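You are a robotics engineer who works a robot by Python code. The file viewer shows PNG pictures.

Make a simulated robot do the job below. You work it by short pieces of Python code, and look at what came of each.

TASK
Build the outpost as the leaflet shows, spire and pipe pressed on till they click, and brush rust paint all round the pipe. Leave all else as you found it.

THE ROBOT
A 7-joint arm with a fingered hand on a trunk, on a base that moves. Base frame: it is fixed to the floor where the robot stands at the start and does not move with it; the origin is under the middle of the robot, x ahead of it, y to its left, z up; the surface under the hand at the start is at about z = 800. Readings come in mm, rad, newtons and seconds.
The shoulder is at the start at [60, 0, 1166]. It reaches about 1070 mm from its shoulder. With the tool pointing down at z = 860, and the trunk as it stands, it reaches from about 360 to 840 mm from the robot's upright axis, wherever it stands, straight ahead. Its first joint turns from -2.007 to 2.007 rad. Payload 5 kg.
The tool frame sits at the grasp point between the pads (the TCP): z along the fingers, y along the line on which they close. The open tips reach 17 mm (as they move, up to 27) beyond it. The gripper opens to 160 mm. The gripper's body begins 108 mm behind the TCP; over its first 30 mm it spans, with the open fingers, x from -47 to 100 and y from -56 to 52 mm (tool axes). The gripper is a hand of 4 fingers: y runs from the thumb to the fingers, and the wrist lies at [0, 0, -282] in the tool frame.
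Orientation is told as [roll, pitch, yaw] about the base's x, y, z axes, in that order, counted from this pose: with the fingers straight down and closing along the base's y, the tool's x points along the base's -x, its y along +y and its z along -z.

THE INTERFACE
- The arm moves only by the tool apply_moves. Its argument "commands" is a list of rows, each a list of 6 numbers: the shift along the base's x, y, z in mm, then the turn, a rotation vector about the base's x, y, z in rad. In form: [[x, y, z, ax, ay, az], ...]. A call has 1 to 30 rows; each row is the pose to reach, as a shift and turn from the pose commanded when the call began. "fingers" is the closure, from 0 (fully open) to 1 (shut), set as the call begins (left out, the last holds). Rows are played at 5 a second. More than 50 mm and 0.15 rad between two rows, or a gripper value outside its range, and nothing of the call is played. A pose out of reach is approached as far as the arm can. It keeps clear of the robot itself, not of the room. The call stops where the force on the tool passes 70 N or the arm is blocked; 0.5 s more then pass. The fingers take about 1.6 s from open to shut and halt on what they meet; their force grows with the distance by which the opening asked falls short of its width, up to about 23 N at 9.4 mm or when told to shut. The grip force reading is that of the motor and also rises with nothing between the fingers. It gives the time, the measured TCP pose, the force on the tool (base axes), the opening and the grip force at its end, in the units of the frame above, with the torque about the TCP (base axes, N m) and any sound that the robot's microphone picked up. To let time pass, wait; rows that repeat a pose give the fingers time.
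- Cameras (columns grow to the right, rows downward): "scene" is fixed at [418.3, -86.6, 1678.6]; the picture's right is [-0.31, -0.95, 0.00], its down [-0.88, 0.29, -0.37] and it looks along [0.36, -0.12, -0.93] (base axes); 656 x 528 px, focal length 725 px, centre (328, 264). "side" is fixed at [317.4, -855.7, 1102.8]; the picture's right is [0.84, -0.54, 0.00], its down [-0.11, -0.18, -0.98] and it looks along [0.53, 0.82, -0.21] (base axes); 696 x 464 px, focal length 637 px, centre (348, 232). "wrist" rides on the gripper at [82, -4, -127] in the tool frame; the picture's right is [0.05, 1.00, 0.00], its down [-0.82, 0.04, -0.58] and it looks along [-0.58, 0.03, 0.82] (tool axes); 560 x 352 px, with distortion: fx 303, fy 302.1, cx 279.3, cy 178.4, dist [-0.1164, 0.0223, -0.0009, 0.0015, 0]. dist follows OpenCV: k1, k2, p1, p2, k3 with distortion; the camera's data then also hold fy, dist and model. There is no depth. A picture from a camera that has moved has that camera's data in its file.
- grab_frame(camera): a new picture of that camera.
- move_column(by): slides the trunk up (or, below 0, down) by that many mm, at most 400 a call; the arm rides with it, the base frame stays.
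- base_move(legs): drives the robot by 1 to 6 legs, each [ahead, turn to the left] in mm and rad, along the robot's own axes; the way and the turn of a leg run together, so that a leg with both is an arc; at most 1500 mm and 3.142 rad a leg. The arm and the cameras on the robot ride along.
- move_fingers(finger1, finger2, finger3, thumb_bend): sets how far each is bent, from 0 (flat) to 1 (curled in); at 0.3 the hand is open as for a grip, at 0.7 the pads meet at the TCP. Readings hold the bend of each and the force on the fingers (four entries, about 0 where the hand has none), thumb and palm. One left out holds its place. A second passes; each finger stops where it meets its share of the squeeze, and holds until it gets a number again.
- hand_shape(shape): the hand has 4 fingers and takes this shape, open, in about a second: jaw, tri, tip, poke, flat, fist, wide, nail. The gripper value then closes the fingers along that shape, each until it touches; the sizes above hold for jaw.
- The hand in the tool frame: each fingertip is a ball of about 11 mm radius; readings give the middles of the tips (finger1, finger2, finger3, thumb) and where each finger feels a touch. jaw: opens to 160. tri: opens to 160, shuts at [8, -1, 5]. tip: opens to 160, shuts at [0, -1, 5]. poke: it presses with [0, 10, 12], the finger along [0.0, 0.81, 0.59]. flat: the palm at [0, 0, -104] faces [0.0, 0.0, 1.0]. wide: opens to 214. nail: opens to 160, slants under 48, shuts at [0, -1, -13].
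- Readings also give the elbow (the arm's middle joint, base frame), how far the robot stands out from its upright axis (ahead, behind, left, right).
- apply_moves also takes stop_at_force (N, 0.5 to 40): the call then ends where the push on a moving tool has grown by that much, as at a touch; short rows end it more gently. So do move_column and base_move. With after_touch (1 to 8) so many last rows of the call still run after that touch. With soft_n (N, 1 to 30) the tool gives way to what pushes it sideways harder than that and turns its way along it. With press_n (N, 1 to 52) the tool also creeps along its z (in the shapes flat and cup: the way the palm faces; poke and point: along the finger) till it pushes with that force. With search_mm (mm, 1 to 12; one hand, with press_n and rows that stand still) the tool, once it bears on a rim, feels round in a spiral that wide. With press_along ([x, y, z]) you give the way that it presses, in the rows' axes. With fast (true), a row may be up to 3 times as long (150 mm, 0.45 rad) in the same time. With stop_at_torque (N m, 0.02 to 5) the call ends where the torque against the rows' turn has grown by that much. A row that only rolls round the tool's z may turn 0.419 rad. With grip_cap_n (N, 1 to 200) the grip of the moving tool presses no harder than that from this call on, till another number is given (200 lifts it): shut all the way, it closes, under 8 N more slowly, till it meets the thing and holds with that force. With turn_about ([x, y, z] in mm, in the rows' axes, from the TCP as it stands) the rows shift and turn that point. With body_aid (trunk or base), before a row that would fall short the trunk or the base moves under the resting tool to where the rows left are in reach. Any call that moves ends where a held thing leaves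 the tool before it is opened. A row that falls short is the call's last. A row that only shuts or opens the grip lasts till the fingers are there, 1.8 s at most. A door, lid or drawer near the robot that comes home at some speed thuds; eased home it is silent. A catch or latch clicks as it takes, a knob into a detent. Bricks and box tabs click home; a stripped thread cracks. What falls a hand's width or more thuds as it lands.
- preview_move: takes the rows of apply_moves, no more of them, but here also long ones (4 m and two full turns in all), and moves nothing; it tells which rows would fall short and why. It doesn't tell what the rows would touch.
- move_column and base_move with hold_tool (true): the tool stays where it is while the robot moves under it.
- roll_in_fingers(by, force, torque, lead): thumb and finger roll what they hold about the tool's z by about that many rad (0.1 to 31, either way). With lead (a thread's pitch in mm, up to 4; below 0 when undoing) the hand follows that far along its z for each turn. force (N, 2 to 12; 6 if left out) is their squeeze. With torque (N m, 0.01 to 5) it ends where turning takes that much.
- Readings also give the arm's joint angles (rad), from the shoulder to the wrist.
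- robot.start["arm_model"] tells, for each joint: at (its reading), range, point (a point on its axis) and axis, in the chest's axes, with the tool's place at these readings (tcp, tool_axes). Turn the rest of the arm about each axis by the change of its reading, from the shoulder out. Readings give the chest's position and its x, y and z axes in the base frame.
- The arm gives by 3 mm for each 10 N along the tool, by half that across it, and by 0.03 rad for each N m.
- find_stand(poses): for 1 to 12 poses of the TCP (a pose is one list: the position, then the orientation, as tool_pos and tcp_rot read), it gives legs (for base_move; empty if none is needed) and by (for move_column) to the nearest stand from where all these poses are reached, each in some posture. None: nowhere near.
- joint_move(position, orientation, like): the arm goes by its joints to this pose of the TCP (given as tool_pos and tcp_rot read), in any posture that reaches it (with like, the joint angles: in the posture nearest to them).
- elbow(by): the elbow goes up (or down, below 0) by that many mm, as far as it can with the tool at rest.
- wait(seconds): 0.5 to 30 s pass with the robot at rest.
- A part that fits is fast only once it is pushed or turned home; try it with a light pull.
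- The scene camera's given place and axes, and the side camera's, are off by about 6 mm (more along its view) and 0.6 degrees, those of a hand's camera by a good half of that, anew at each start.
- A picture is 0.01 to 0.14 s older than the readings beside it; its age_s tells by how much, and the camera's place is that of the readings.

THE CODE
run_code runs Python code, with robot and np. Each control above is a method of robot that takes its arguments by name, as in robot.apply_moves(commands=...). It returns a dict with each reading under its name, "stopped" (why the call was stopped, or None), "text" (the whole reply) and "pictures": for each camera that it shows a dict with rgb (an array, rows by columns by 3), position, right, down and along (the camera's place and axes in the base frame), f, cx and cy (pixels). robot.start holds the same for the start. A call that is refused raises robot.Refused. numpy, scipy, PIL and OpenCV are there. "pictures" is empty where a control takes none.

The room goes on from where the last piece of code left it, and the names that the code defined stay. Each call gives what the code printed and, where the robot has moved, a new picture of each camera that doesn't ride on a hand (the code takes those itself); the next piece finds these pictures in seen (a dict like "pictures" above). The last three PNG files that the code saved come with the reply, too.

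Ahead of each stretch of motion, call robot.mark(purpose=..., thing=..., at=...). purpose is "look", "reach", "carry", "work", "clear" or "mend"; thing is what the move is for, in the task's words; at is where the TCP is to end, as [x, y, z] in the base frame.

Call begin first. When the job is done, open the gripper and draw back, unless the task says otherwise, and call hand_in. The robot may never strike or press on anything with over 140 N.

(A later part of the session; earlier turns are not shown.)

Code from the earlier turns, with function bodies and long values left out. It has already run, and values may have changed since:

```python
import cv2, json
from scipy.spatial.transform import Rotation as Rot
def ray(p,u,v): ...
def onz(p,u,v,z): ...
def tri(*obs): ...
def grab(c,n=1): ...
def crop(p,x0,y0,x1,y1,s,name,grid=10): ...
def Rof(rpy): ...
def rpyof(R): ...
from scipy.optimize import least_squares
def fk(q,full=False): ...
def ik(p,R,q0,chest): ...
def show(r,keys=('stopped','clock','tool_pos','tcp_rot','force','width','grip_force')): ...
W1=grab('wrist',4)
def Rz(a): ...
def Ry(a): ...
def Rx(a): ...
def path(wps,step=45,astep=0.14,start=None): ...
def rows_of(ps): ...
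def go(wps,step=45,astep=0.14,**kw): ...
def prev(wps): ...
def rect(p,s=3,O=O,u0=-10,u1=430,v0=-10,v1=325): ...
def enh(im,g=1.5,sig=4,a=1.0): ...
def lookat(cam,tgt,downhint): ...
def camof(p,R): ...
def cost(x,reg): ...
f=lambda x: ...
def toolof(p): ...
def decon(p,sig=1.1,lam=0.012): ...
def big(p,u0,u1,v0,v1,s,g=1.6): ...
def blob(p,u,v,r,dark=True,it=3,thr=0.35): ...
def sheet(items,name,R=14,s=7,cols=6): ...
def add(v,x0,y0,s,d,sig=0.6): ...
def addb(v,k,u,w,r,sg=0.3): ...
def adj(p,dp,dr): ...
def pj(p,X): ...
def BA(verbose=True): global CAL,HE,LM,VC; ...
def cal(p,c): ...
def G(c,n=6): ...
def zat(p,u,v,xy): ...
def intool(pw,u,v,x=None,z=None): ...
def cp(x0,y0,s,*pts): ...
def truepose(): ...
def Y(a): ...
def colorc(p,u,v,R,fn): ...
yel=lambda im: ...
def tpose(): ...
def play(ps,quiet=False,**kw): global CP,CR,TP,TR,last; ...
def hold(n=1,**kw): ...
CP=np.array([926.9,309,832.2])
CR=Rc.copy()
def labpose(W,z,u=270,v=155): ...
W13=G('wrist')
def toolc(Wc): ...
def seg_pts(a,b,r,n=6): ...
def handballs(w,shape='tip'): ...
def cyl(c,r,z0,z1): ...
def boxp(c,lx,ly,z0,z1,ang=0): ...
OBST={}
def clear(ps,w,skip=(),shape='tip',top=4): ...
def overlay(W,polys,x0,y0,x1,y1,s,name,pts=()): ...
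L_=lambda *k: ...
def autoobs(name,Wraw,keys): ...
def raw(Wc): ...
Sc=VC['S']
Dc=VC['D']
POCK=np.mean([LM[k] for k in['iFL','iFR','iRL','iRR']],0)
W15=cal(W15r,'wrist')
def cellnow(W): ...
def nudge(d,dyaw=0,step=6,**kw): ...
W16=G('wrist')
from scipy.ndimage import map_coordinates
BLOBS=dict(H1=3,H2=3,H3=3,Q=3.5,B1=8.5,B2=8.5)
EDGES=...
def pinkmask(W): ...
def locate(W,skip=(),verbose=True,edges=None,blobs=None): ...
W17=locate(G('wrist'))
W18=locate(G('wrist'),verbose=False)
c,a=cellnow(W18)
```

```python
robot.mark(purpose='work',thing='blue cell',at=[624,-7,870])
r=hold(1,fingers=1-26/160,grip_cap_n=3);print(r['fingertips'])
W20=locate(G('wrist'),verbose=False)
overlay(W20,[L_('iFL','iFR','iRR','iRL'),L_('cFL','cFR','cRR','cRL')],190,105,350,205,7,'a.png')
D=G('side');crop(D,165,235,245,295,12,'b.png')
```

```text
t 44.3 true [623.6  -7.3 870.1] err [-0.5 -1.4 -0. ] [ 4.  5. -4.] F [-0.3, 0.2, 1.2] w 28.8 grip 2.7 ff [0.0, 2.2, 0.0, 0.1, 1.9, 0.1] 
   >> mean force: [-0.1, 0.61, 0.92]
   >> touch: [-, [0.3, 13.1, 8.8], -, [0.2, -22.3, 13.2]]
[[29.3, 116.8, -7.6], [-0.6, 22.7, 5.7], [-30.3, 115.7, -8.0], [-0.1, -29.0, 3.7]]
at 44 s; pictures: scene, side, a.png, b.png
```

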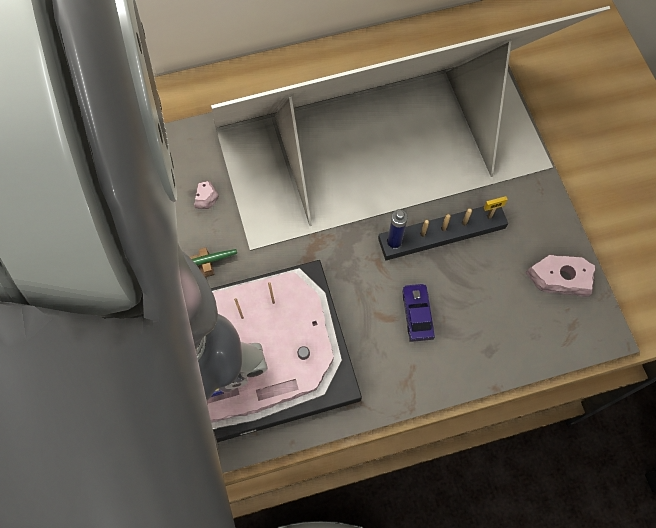

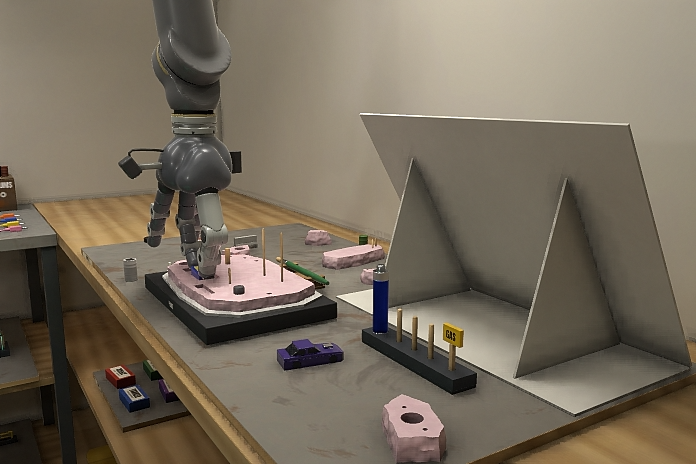

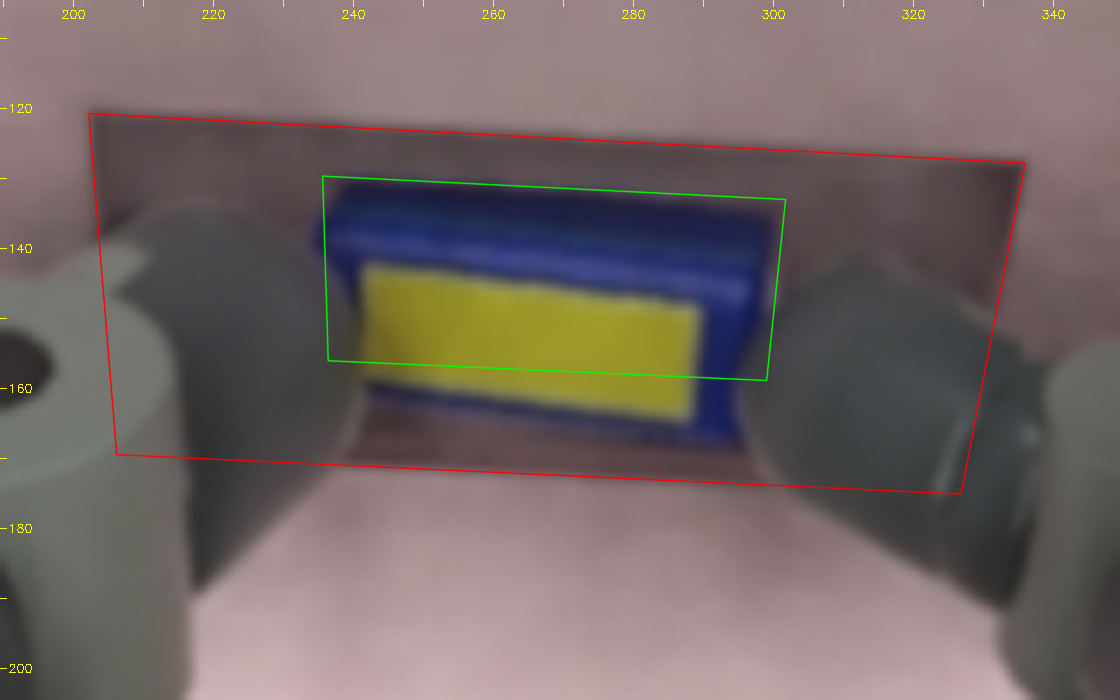

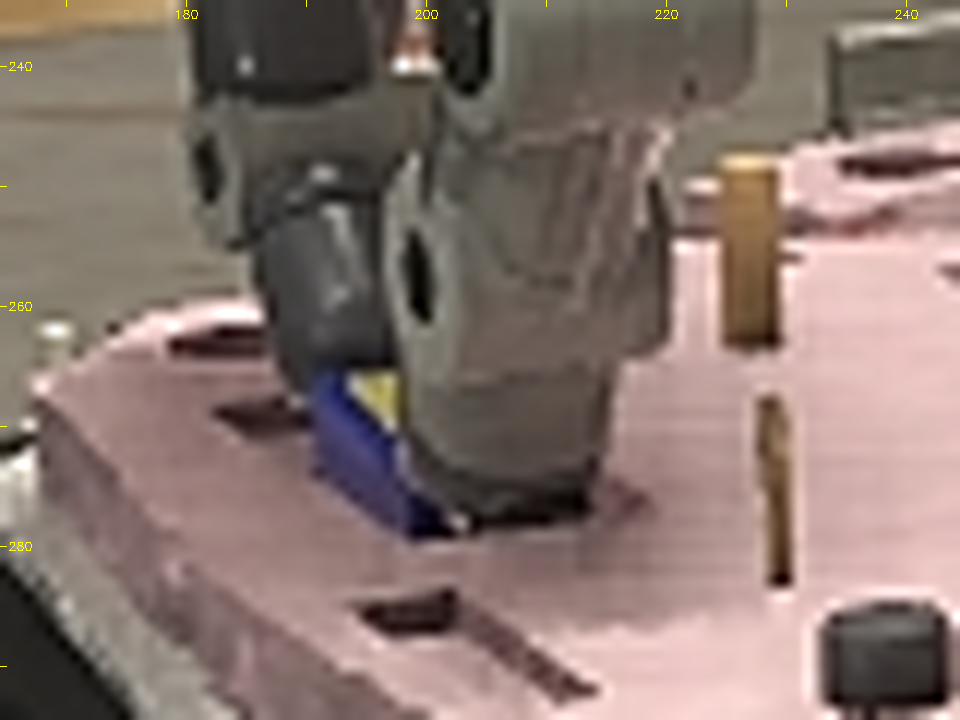

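```python
robot.mark(purpose='clear',thing='blue cell',at=[624,-7,882])
r=play([(CP.copy(),CR.copy())]*2+path([(CP+[0,0,10],None)],step=5),fingers=1-36/160)
W21=locate(G('wrist'),verbose=False)
overlay(W21,[L_('iFL','iFR','iRR','iRL'),L_('cFL','cFR','cRR','cRL')],190,95,350,195,7,'a.png')
print(labpose(W21,852.5,268,142))
```

```text
t 46.2 true [624.8  -6.9 880.5] err [ 0.7 -1.1  0.3] [ 5.  3. -4.] F [0.5, -0.4, -0.8] w 35.3 grip 0.0 ff [0.0, 0.0, 0.1, 0.0, 0.1, 0.1] 
(array([626.8,  -8.1, 852.5]), 87.96742905614074, array([ 9.2, 25.2]))
at 46 s; pictures: scene, side, a.png
```

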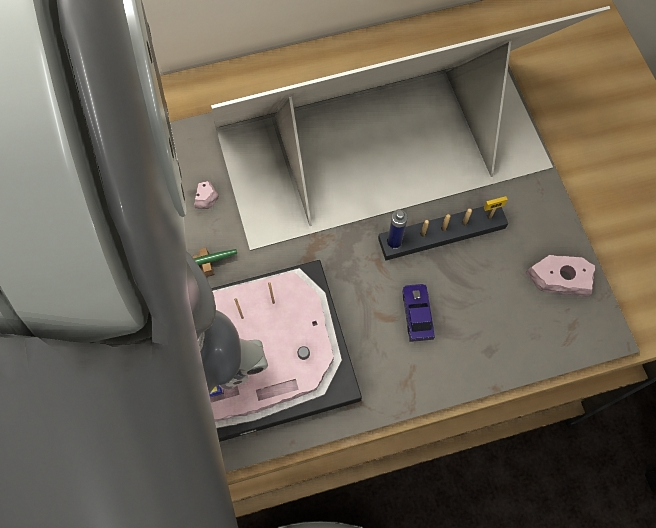

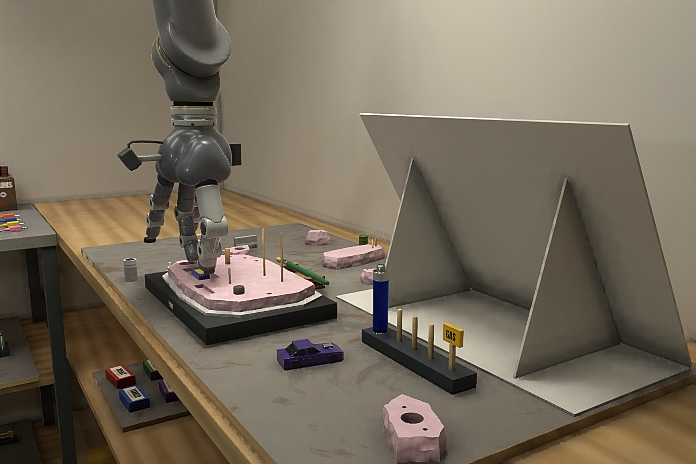

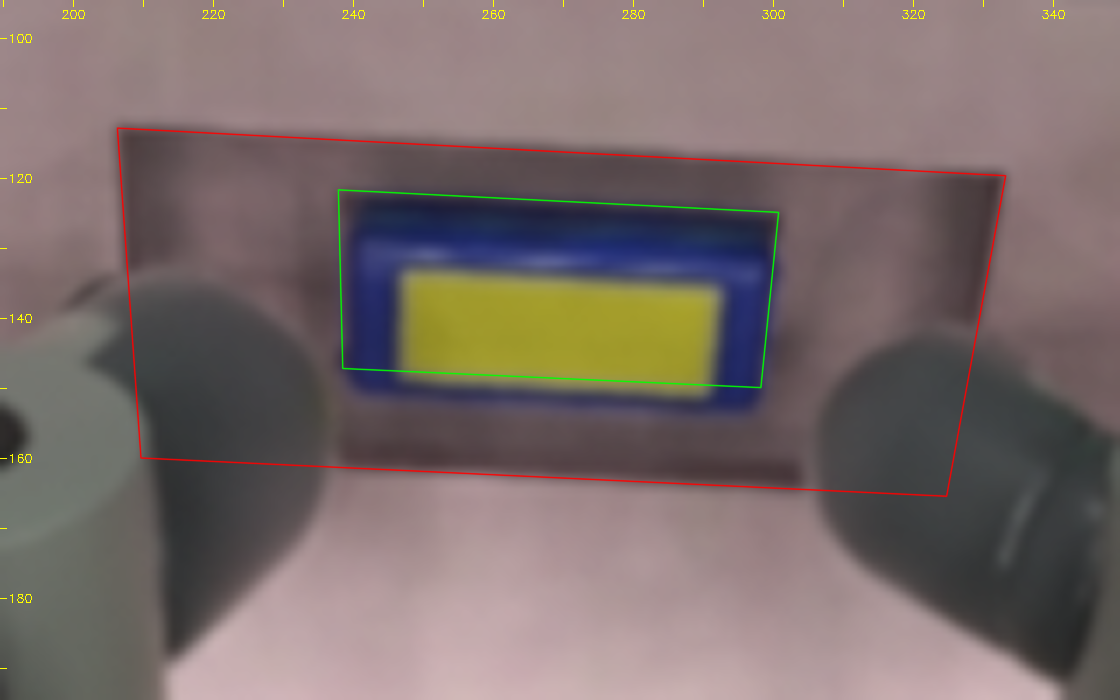

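```python
D=G('side',8);S=G('scene',8)
u,v,_=colorc(D,201,271,7,yel);u2,v2,_=colorc(W21,268,142,38,yel)
print(tri((D,u,v),(W21,u2,v2)))
crop(D,265,325,355,380,13,'a.png',5);crop(S,385,275,455,350,12,'b.png',5);crop(W1,100,0,170,90,10,'c.png',5);
```

```text
(array([624.8,  -8.1, 855.5]), array([0.3, 0.3]))
at 46 s; pictures: a.png, b.png, c.png
```

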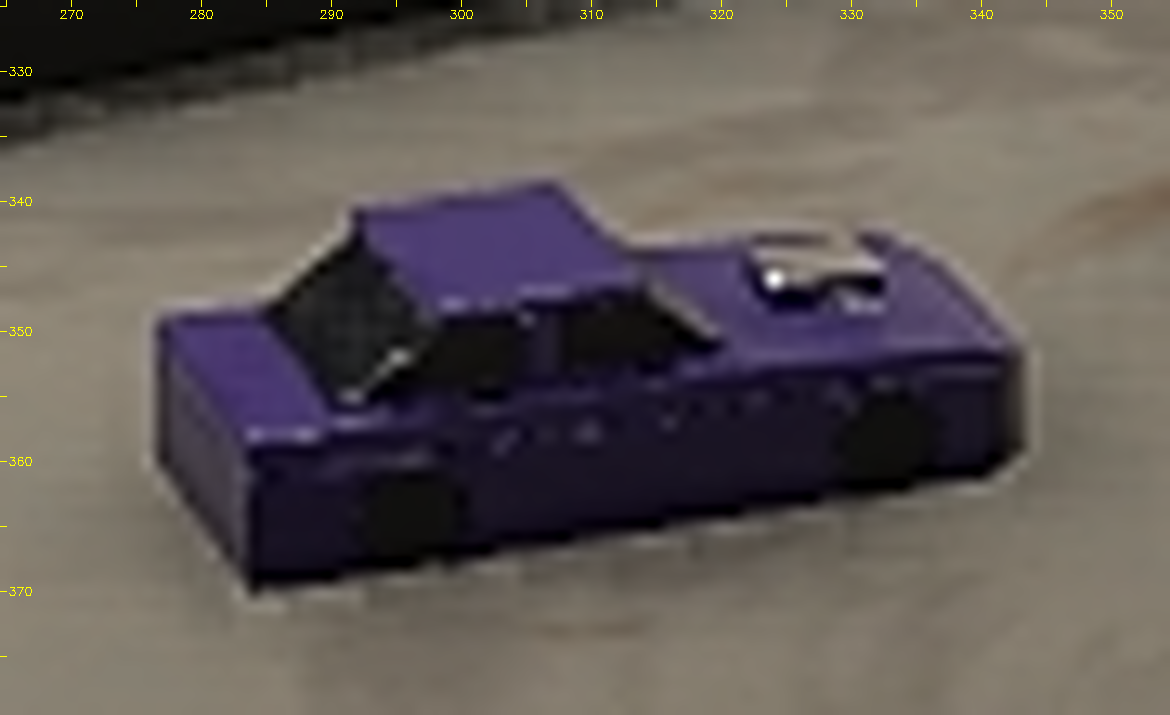

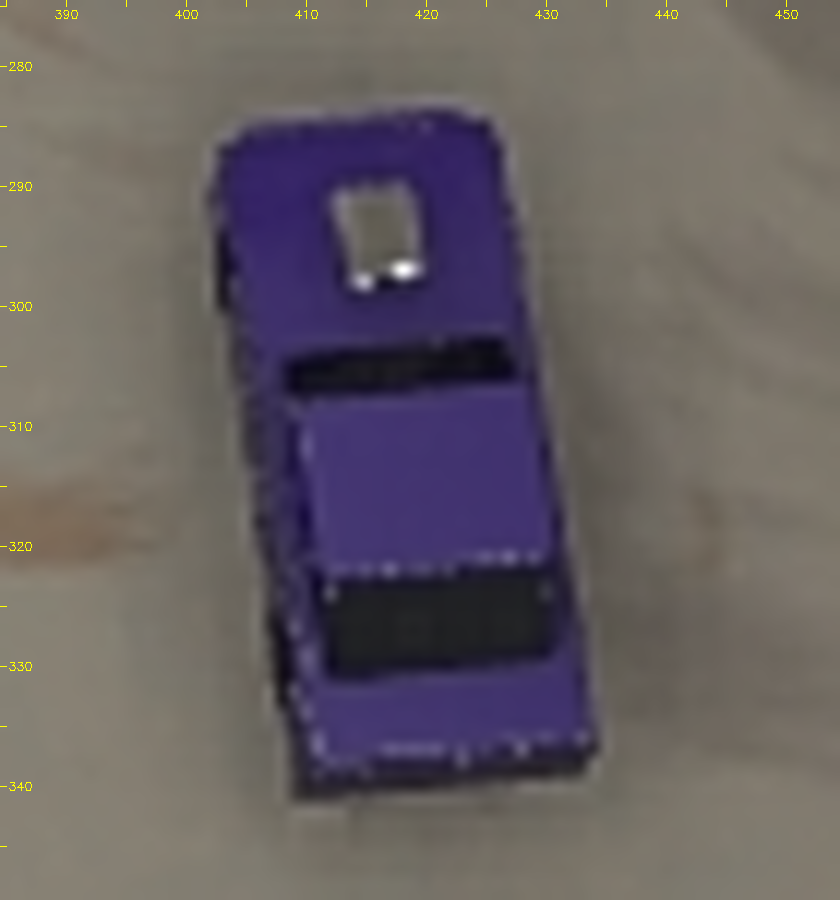

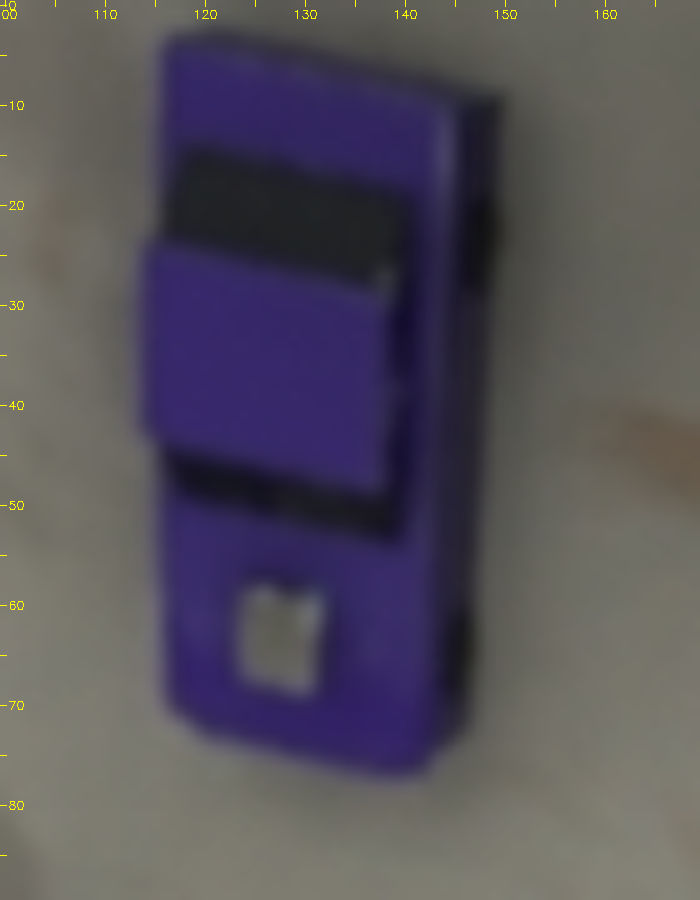

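```python
cc,aa,_=labpose(W13,824);n=np.array([-np.sin(np.radians(aa)),np.cos(np.radians(aa)),0])
for v in (133.8,134.5,135.2):
    o,d=ray(W13,268,v);t=((cc+7.9*n-o)@n)/(d@n);print('cell bottom',(o+t*d)[2])
def drop(P,h): return P-np.array([0,0,h])
i4=L_('iFL','iFR','iRR','iRL');c4=L_('cFL','cFR','cRR','cRL')
overlay(Dc,[i4,drop(i4,3),drop(i4,5),c4,drop(c4,5)],178,260,224,284,28,'a.png')
crop(Dc,178,260,224,284,28,'b.png')
# car
D_=lambda *p:cp(265,325,13,*p);S_=lambda *p:cp(385,275,12,*p);W_=lambda *p:cp(100,0,10,*p)
for nm,d,s in [('roofRL',(356,210),(315,578)),('roofRR',(432,312),(560,560)),('roofFL',(552,183),(300,402)),('roofFR',(642,284),(535,385)),('tailL',(158,320),(310,762)),('tailR',(246,440),(598,742)),('botL',(158,465),(293,802)),('botR',(250,597),(586,778))]:
    print(nm,tri((Dc,*D_(d)[0]),(Sc,*S_(s)[0])))
print('bot front R',onz(Dc,*D_((990,481))[0],814),onz(Dc,*D_((1025,462))[0],814))
print('hood outline',[onz(Sc,*p,823.5) for p in S_((215,150),(245,124),(455,107),(500,128))])
```

```text
cell bottom 811.8469175280071
cell bottom 812.6796627379003
cell bottom 813.5055266849631
roofRL (array([ 634.9, -262. ,  831.4]), array([0.1, 0.1]))
roofRR (array([ 629. , -286. ,  831.6]), array([0., 0.]))
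roofFL (array([ 652.2, -266.6,  831.7]), array([0.4, 0.4]))
roofFR (array([ 647. , -290.1,  831.5]), array([0.1, 0.1]))
tailL (array([ 618.7, -256.5,  823.2]), array([0.2, 0.2]))
tailR (array([ 612. , -284.7,  823.9]), array([0.1, 0.1]))
botL (array([ 618.5, -256. ,  809.8]), array([0.1, 0.1]))
botR (array([ 611.8, -285.3,  810.3]), array([0., 0.]))
bot front R [ 670.8 -306.8  814. ] [ 675.4 -305.1  814. ]
hood outline [array([ 683.3, -269.5,  823.5]), array([ 685. , -273.4,  823.5]), array([ 680.2, -294.8,  823.5]), array([ 676.6, -298.4,  823.5])]
at 46 s; pictures: a.png, b.png
```

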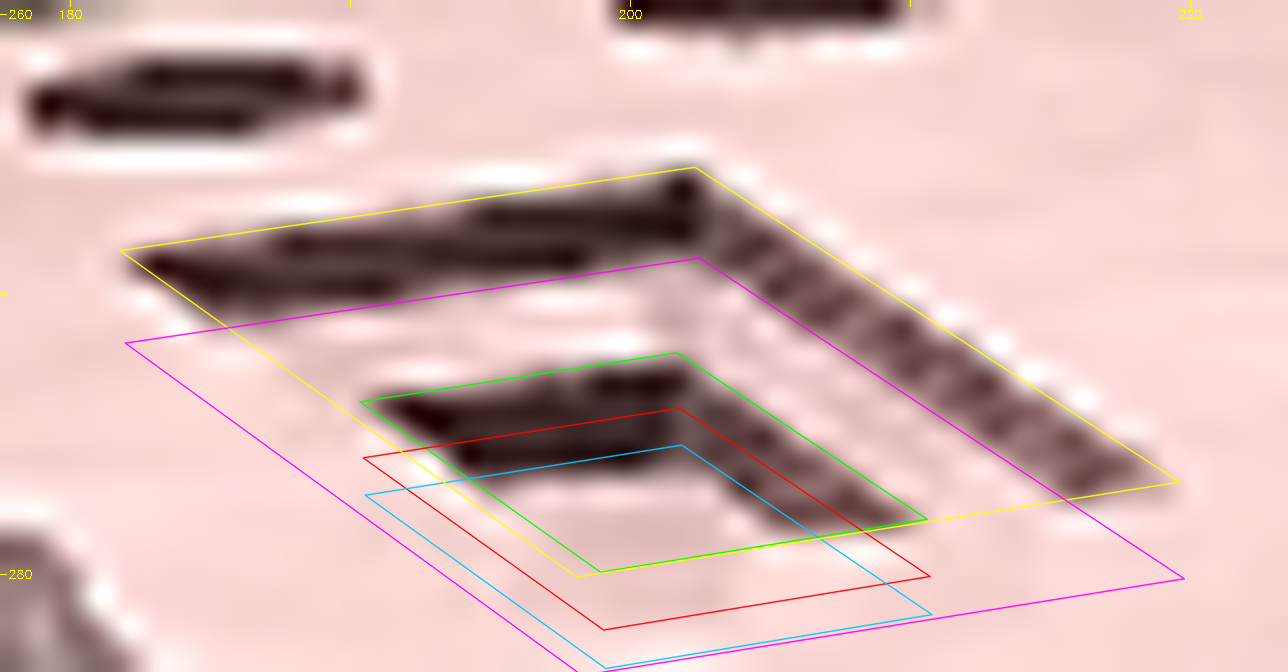

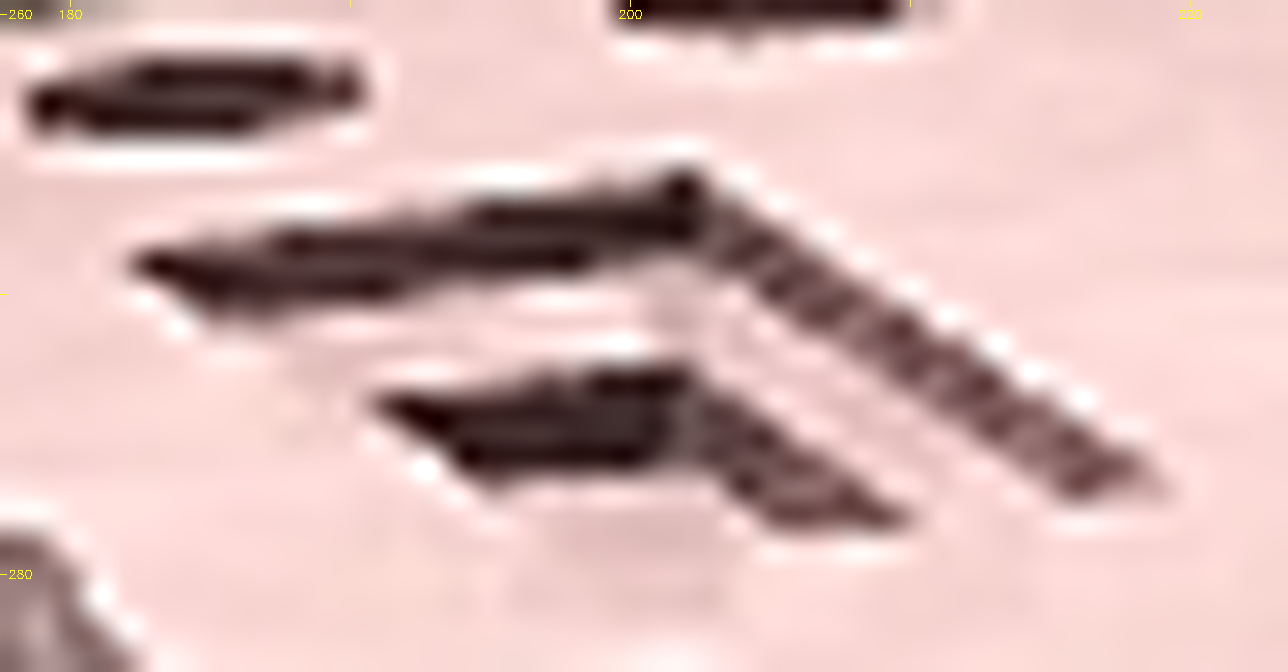

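```python
def ortho(W,x0,x1,y0,y1,z,s=2):
    """top view: picture's up is +x, its left is +y"""
    xs=np.arange(x1,x0,-1/s);ys=np.arange(y1,y0,-1/s);Xg,Yg=np.meshgrid(xs,ys,indexing='ij')
    uv=pj(W,np.stack([Xg.ravel(),Yg.ravel(),np.full(Xg.size,z)],1)).reshape(*Xg.shape,2).astype('f4')
    return cv2.remap(W['rgb'],uv[...,0],uv[...,1],cv2.INTER_CUBIC)
def red(im):
    f=im.astype('f4');a=(f[...,0]-f[...,2])/(f.mean(2)+5);a=cv2.GaussianBlur(a,(0,0),2)-cv2.GaussianBlur(a,(0,0),14);return (a-a.mean())/a.std()
for A,B,box in [('W7','W8',(935,985,250,285)),('W7','W8',(855,915,175,205)),('W6','S',(810,860,90,140)),('W1','D',(640,700,-245,-200)),('W0','S',(560,610,-290,-230)),('W2','D',(740,780,-240,-190))]:
    zs=np.arange(804,820,0.5);sc=[(red(ortho(VC[A],*box,z))*red(ortho(VC[B],*box,z))).mean() for z in zs];print(A,B,zs[np.argmax(sc)],round(max(sc),2))
```

```text
W7 W8 811.5 0.79
W7 W8 818.0 0.28
W6 S 811.0 0.98
W1 D 804.0 0.01
W0 S 810.5 0.97
W2 D 809.5 0.19
at 46 s; pictures: none, as the robot has not moved
```

```python
ZM=811.
OBST['cell']=boxp(POCK,16,36,850,855,-1.65);OBST['car']=boxp((649,-278.4),70,30,815,831,-13)
def grasp_pose(c,zball,yaw,roll=-2.0,yoff=-1.0):
    R=Y(yaw)@Rx(roll);return np.array([c[0],c[1],zball])-R@np.array([0,yoff,7.3]),R
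def bend_path(pts,yaws,roll0,roll1,n=None,step=45,astep=0.14,tilt=(0,0)):
    """smooth spline through pts (first = current), yaw going evenly along it"""
    from scipy.interpolate import PchipInterpolator
    P=np.array([CP]+[np.array(p,float) for p in pts]);d=np.r_[0,np.cumsum(np.linalg.norm(np.diff(P,axis=0),axis=1))]
    f=PchipInterpolator(d,P);t=np.linspace(0,d[-1],600);Q=f(t)
    yy=np.radians(np.interp(t,d,yaws));c=np.r_[0,np.cumsum(np.maximum(np.linalg.norm(np.diff(Q,axis=0),axis=1)/step,np.abs(np.diff(yy))/astep))]
    n=int(np.ceil(c[-1]));tt=np.interp(np.linspace(0,c[-1],n+1)[1:],c,t)
    return [(f(a),Y(np.interp(a,d,yaws))@Rx(roll0+(roll1-roll0)*a/d[-1])) for a in tt]
def prevps(ps):
    k=max(1,int(np.ceil(len(ps)/25)));sub=ps[::-1][::k][::-1];print(robot.preview_move(commands=rows_of(sub))['text'].split('\n')[0])
hd=np.array([np.cos(np.radians(-13)),np.sin(np.radians(-13))])
gc=np.array([649,-278.4])-6*hd
gp,gR=grasp_pose(gc,830.5,-193)
hp=gp+[0,0,28]
ps=bend_path([[618,-20,925],[600,-110,950],[620,-230,935],hp+[0,0,25],hp],[-1,-15,-90,-165,-193,-193],-1,-2)
clear(ps,48);clear([(gp,gR)],48,skip=('car',));prevps(ps);print(len(ps))
```

```text
clearance [('skL', 12.0), ('skR', 14.1), ('car', 23.4), ('pkL', 35.5)]
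clearance [('slab2', 22.3), ('tower', 32.9), ('foam', 45.8), ('rack', 60.3)]
would fall short: row 23, 24, 25 (row 23: joint 7 at its end (1 is at the shoulder); short by 6.0 mm and 1.588 rad; another posture of the arm reaches the last pose; with body_aid the robot looks for a place from which the rows are in reach)
25
at 46 s; pictures: scene, side
```

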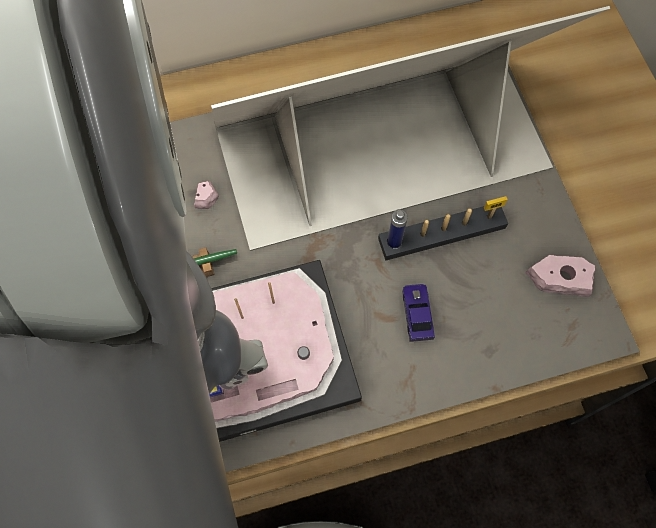

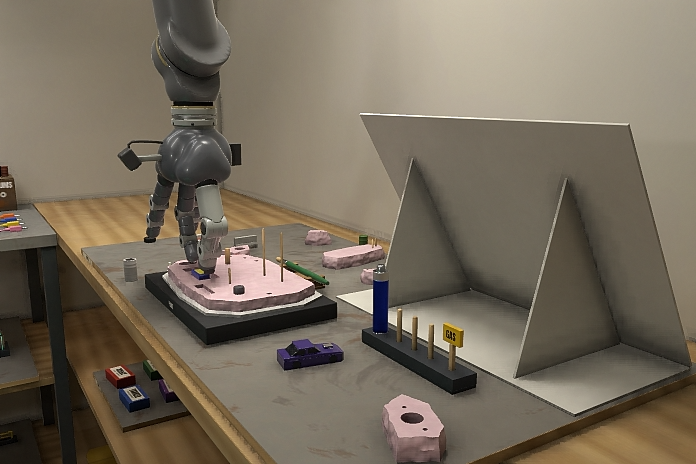

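```python
def rows_of(ps):
    out=[];pv=np.zeros(3)
    for p,R in ps:
        v=Rot.from_matrix(R@CR.T).as_rotvec();n=np.linalg.norm(v)
        if n>1e-3:
            alt=v*(1-2*np.pi/n)
            if np.linalg.norm(alt-pv)<np.linalg.norm(v-pv):v=alt
        pv=v;out.append([float(x) for x in np.r_[p-CP,v]])
    return out
def prevps(ps):
    k=max(1,int(np.ceil(len(ps)/25)));sub=ps[::-1][::k][::-1];t=robot.preview_move(commands=rows_of(sub))['text'].split('\n')[0];print(t);return t.startswith('every')
ps=bend_path([[618,-15,930],[600,-110,960],[620,-230,940],hp+[0,0,25],hp],[-1,-12,-90,-165,-193,-193],-1,-2)
clear(ps,48)
if prevps(ps):
    robot.mark(purpose='reach',thing='car',at=[float(x) for x in gp])
    r=play(ps,fingers=1-48/160,grip_cap_n=6);print(r['joint angles'],r['fingertips'])
    W22=G('wrist');crop(W22,150,30,400,230,5,'a.png')
```

```text
clearance [('skL', 21.4), ('car', 23.4), ('skR', 23.9), ('pkL', 44.1)]
every row is in reach
t 51.7 true [ 645.3 -276.1  863.1] err [ 2.3  1.6 -2.8] [ 2.  2. -3.] F [-0.1, -0.1, -0.1] w 46.6 grip 0.0 ff [0.0, 0.0, 0.0, 0.0, 0.1, 0.0] 
[0.15, 0.908, -0.517, 1.979, 0.738, 0.557, 0.353] [[29.6, 125.2, -15.1], [-0.3, 34.0, 6.5], [-30.0, 122.3, -13.2], [0.6, -36.4, 4.4]]
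at 52 s; pictures: scene, side, a.png
```

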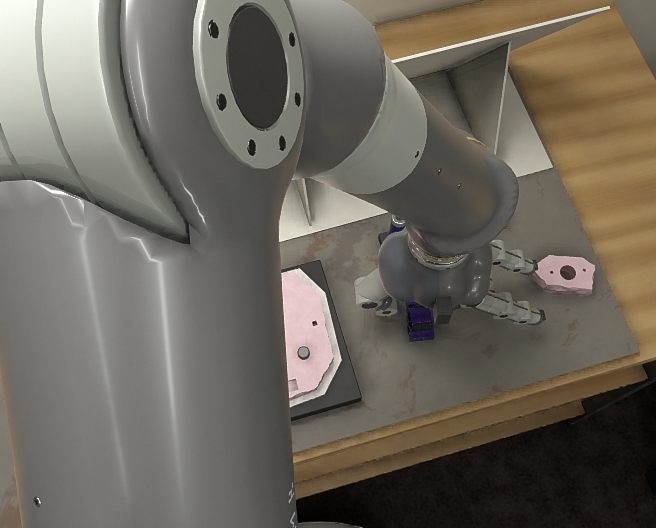

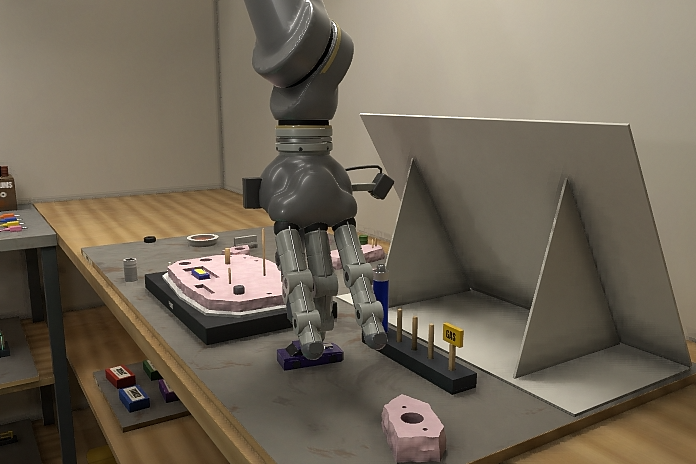

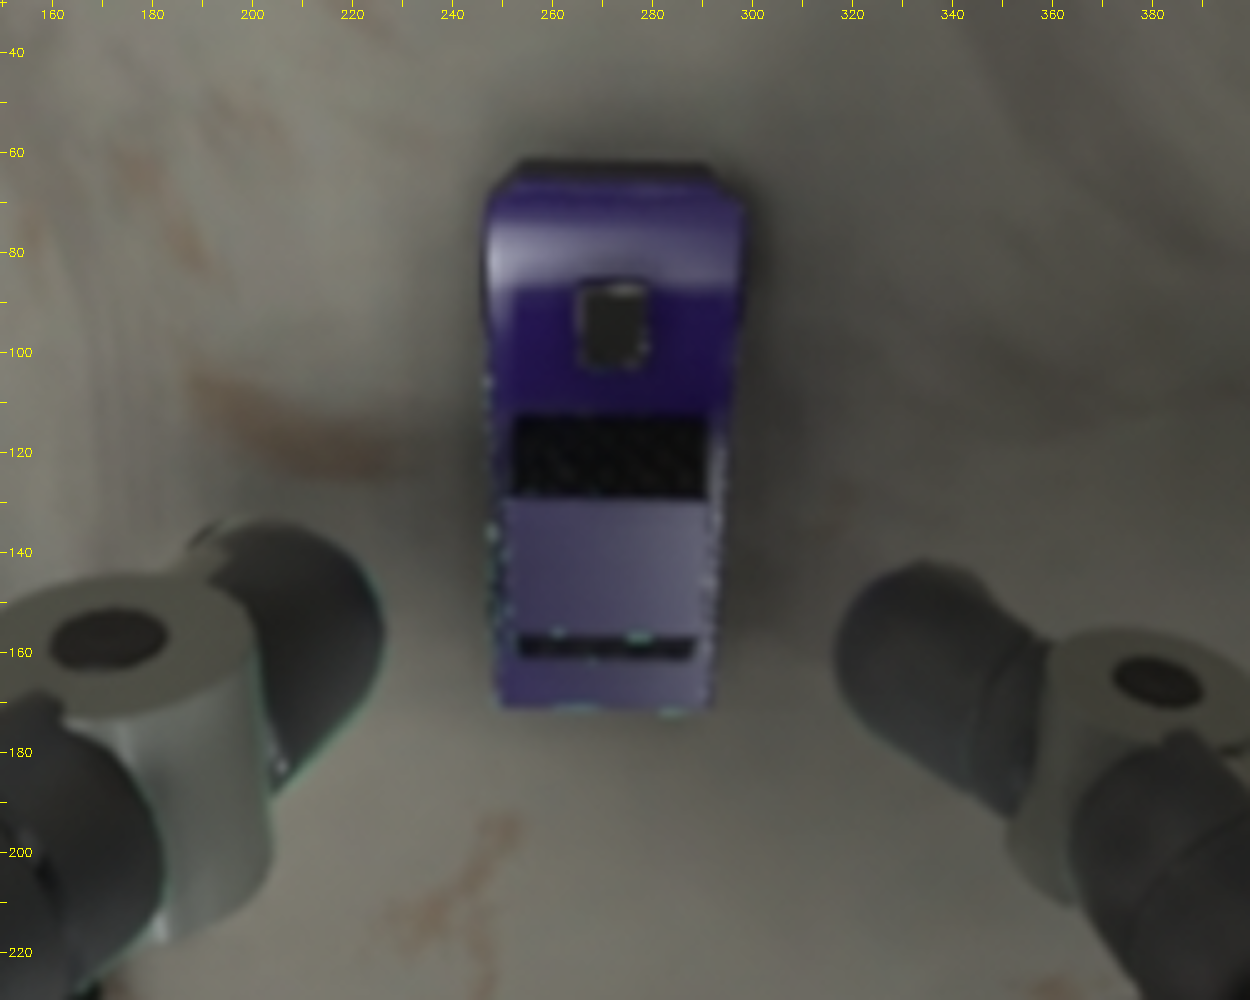

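```python
A=dict(roofF=[onz(W22,250.7,129.1,831.5),onz(W22,291.8,129.7,831.5)],wind=[onz(W22,252,112.2,823.8),onz(W22,291,112.8,823.8)],tail=[onz(W22,249,171,823.5),onz(W22,292,171.8,823.5)],nose=[onz(W22,253,61.3,811),onz(W22,291,62.3,811)],side=[onz(W22,246,80,822),onz(W22,298.7,80,822)])
for k,v in A.items():print(k,v[0],v[1],np.mean(v,0),np.linalg.norm(v[0]-v[1]).round(1),np.degrees(np.arctan2(*(v[0]-v[1])[[1,0]])).round(1)-90)
m={k:np.mean(v,0) for k,v in A.items()};d=(m['side']+m['nose'])/2-m['tail'];print(np.degrees(np.arctan2(d[1],d[0])),np.linalg.norm((m['nose']-m['tail'])[:2]))
carc=(m['nose']+m['tail'])/2;print(carc)
gc=carc[:2]-5.5*hd
gp,gR=grasp_pose(gc,830.0,-193)
err=toolc(W22)[0]-CP;print(gp,err)
r=go([(gp-err*[0.8,0.8,1],gR)],step=10)
W23=G('wrist');print(toolc(W23)[0],gp);crop(W23,150,50,400,230,5,'a.png');
```

```text
roofF [ 651.9 -266.   831.5] [ 647.  -289.8  831.5] [ 649.5 -277.9  831.5] 24.3 -11.799999999999997
wind [ 659.1 -268.1  823.8] [ 654.3 -290.9  823.8] [ 656.7 -279.5  823.8] 23.3 -11.700000000000003
tail [ 617.6 -256.6  823.5] [ 611.3 -285.2  823.5] [ 614.5 -270.9  823.5] 29.2 -12.400000000000006
nose [ 685.2 -273.9  811. ] [ 680.6 -295.7  811. ] [ 682.9 -284.8  811. ] 22.3 -12.0
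side [ 678.3 -268.8  822. ] [ 672.8 -298.3  822. ] [ 675.5 -283.5  822. ] 30.0 -10.599999999999994
-11.568177585323506 69.7977246576886
[ 648.7 -277.8  817.2]
[ 643.2 -277.3  837.3] [ 2.3  1.6 -2.7]
t 52.8 true [ 643.9 -277.2  839.6] err [ 2.5  1.4 -0.5] [-1.  1. -0.] F [0.1, 0.2, -0.1] w 46.6 grip 0.0 ff [0.1, 0.1, 0.0, 0.1, 0.1, 0.0] 
[ 643.9 -277.2  839.6] [ 643.2 -277.3  837.3]
at 53 s; pictures: scene, side, a.png
```

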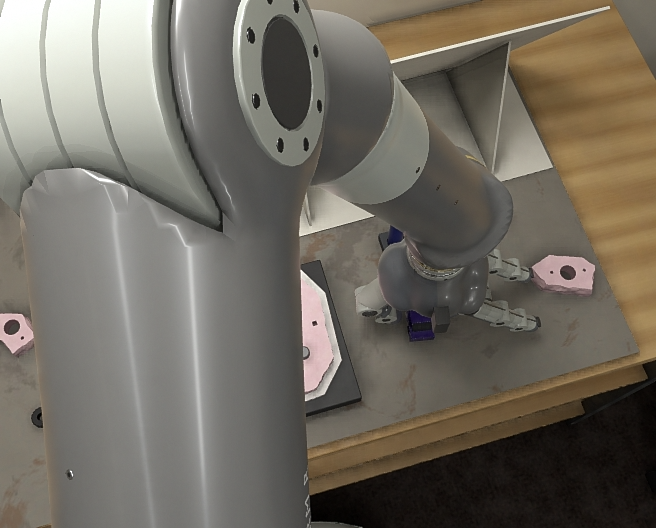

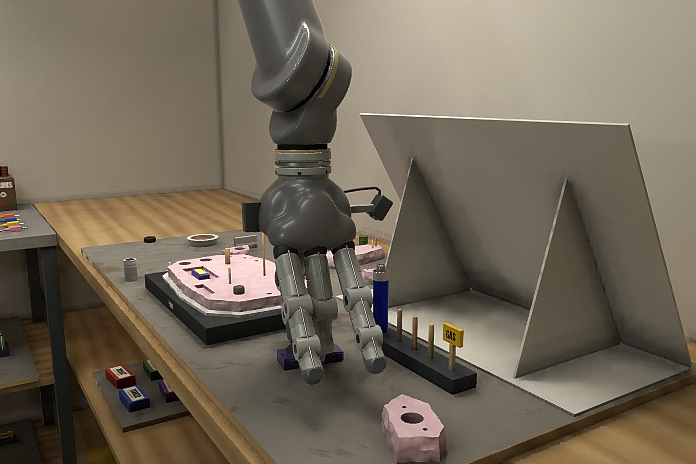

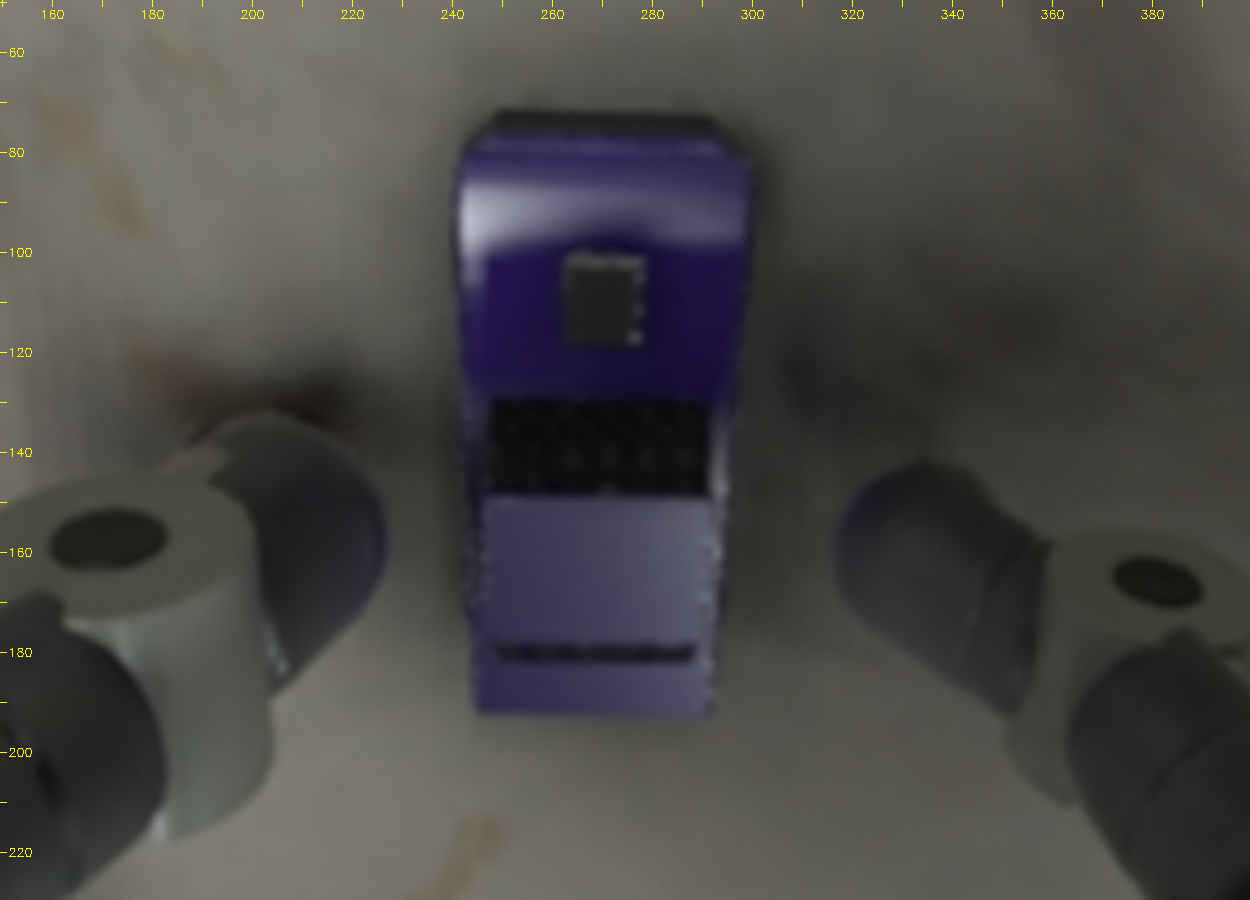

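```python
def pnp(W,pairs,sg=0.4,verbose=True):
    P=np.array([p for p,_ in pairs]);U=np.array([u for _,u in pairs])
    f=lambda x:np.r_[x/[.7,.7,.7,1.2,1.2,1.2],((pj(adj(W,x[:3],x[3:]/1000),P)-U)/sg).ravel()]
    s=least_squares(f,np.zeros(6),loss='soft_l1');c=adj(W,s.x[:3],s.x[3:]/1000)
    if verbose:print('pnp',c['position']-W['position'],(pj(c,P)-U).round(1).tolist())
    return c
W23c=pnp(W23,list(zip(A['nose']+A['tail']+A['wind'],[(249,71.3),(291.5,72.6),(244,192),(292,193),(247,128.8),(291.3,129.3)])))
p,R=toolc(W23c);print(p)
r=nudge([0,0,gp[2]-p[2]],1.0)
r=hold(1,fingers=1.0,grip_cap_n=7);print(r['fingertips'])
W24=G('wrist')
robot.mark(purpose='carry',thing='car',at=[625,-9,876])
r=go([(CP+[0,0,16],None)],step=8);print(r['fingertips'])
W25=G('wrist');crop(W24,200,60,340,210,6,'a.png');crop(W25,200,60,340,210,6,'b.png');
```

```text
pnp [ 0.1 -0.1 -0.5] [[-0.7, 0.1], [-0.1, -0.1], [0.4, -0.0], [0.1, -0.2], [0.3, -0.0], [-0.0, 0.1]]
[ 644.  -277.4  839. ]
t 53.1 true [ 644.7 -278.4  835.8] err [ 3.4  0.3 -2.6] [ 1.  1. -2.] F [-0.3, -0.1, -0.6] w 46.6 grip 0.1 ff [0.0, 0.1, 0.0, 0.1, 0.0, 0.0] 
t 55.0 true [ 644.9 -278.3  835.9] err [ 3.5  0.4 -2.4] [ 1.  0. -0.] F [-0.1, 0.2, 0.5] w 20.6 grip 7.1 ff [0.1, 5.9, 0.0, 0.0, 6.0, 0.0] 
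   >> mean force: [-0.03, -0.15, -0.12]
   >> touch: [-, [0.0, 10.0, 7.3], -, [0.0, -14.6, 6.4]]
[[29.3, 110.9, -2.9], [0.6, 17.4, 5.7], [-29.8, 109.5, -3.2], [0.7, -25.1, 3.0]]
t 55.9 true [ 641.6 -278.6  854.1] err [ 0.3  0.  -0.3] [ 1.  0. -0.] F [-0.6, 0.6, 0.5] w 20.6 grip 7.1 ff [0.0, 5.9, 0.0, 0.0, 5.8, 0.0] 
   >> touch: [-, [-0.4, 10.0, 6.7], -, [-0.2, -14.7, 5.9]]
[[29.1, 105.9, 0.1], [0.6, 17.4, 5.7], [-29.7, 101.8, 3.1], [0.7, -25.1, 3.0]]
at 56 s; pictures: scene, side, a.png, b.png
```

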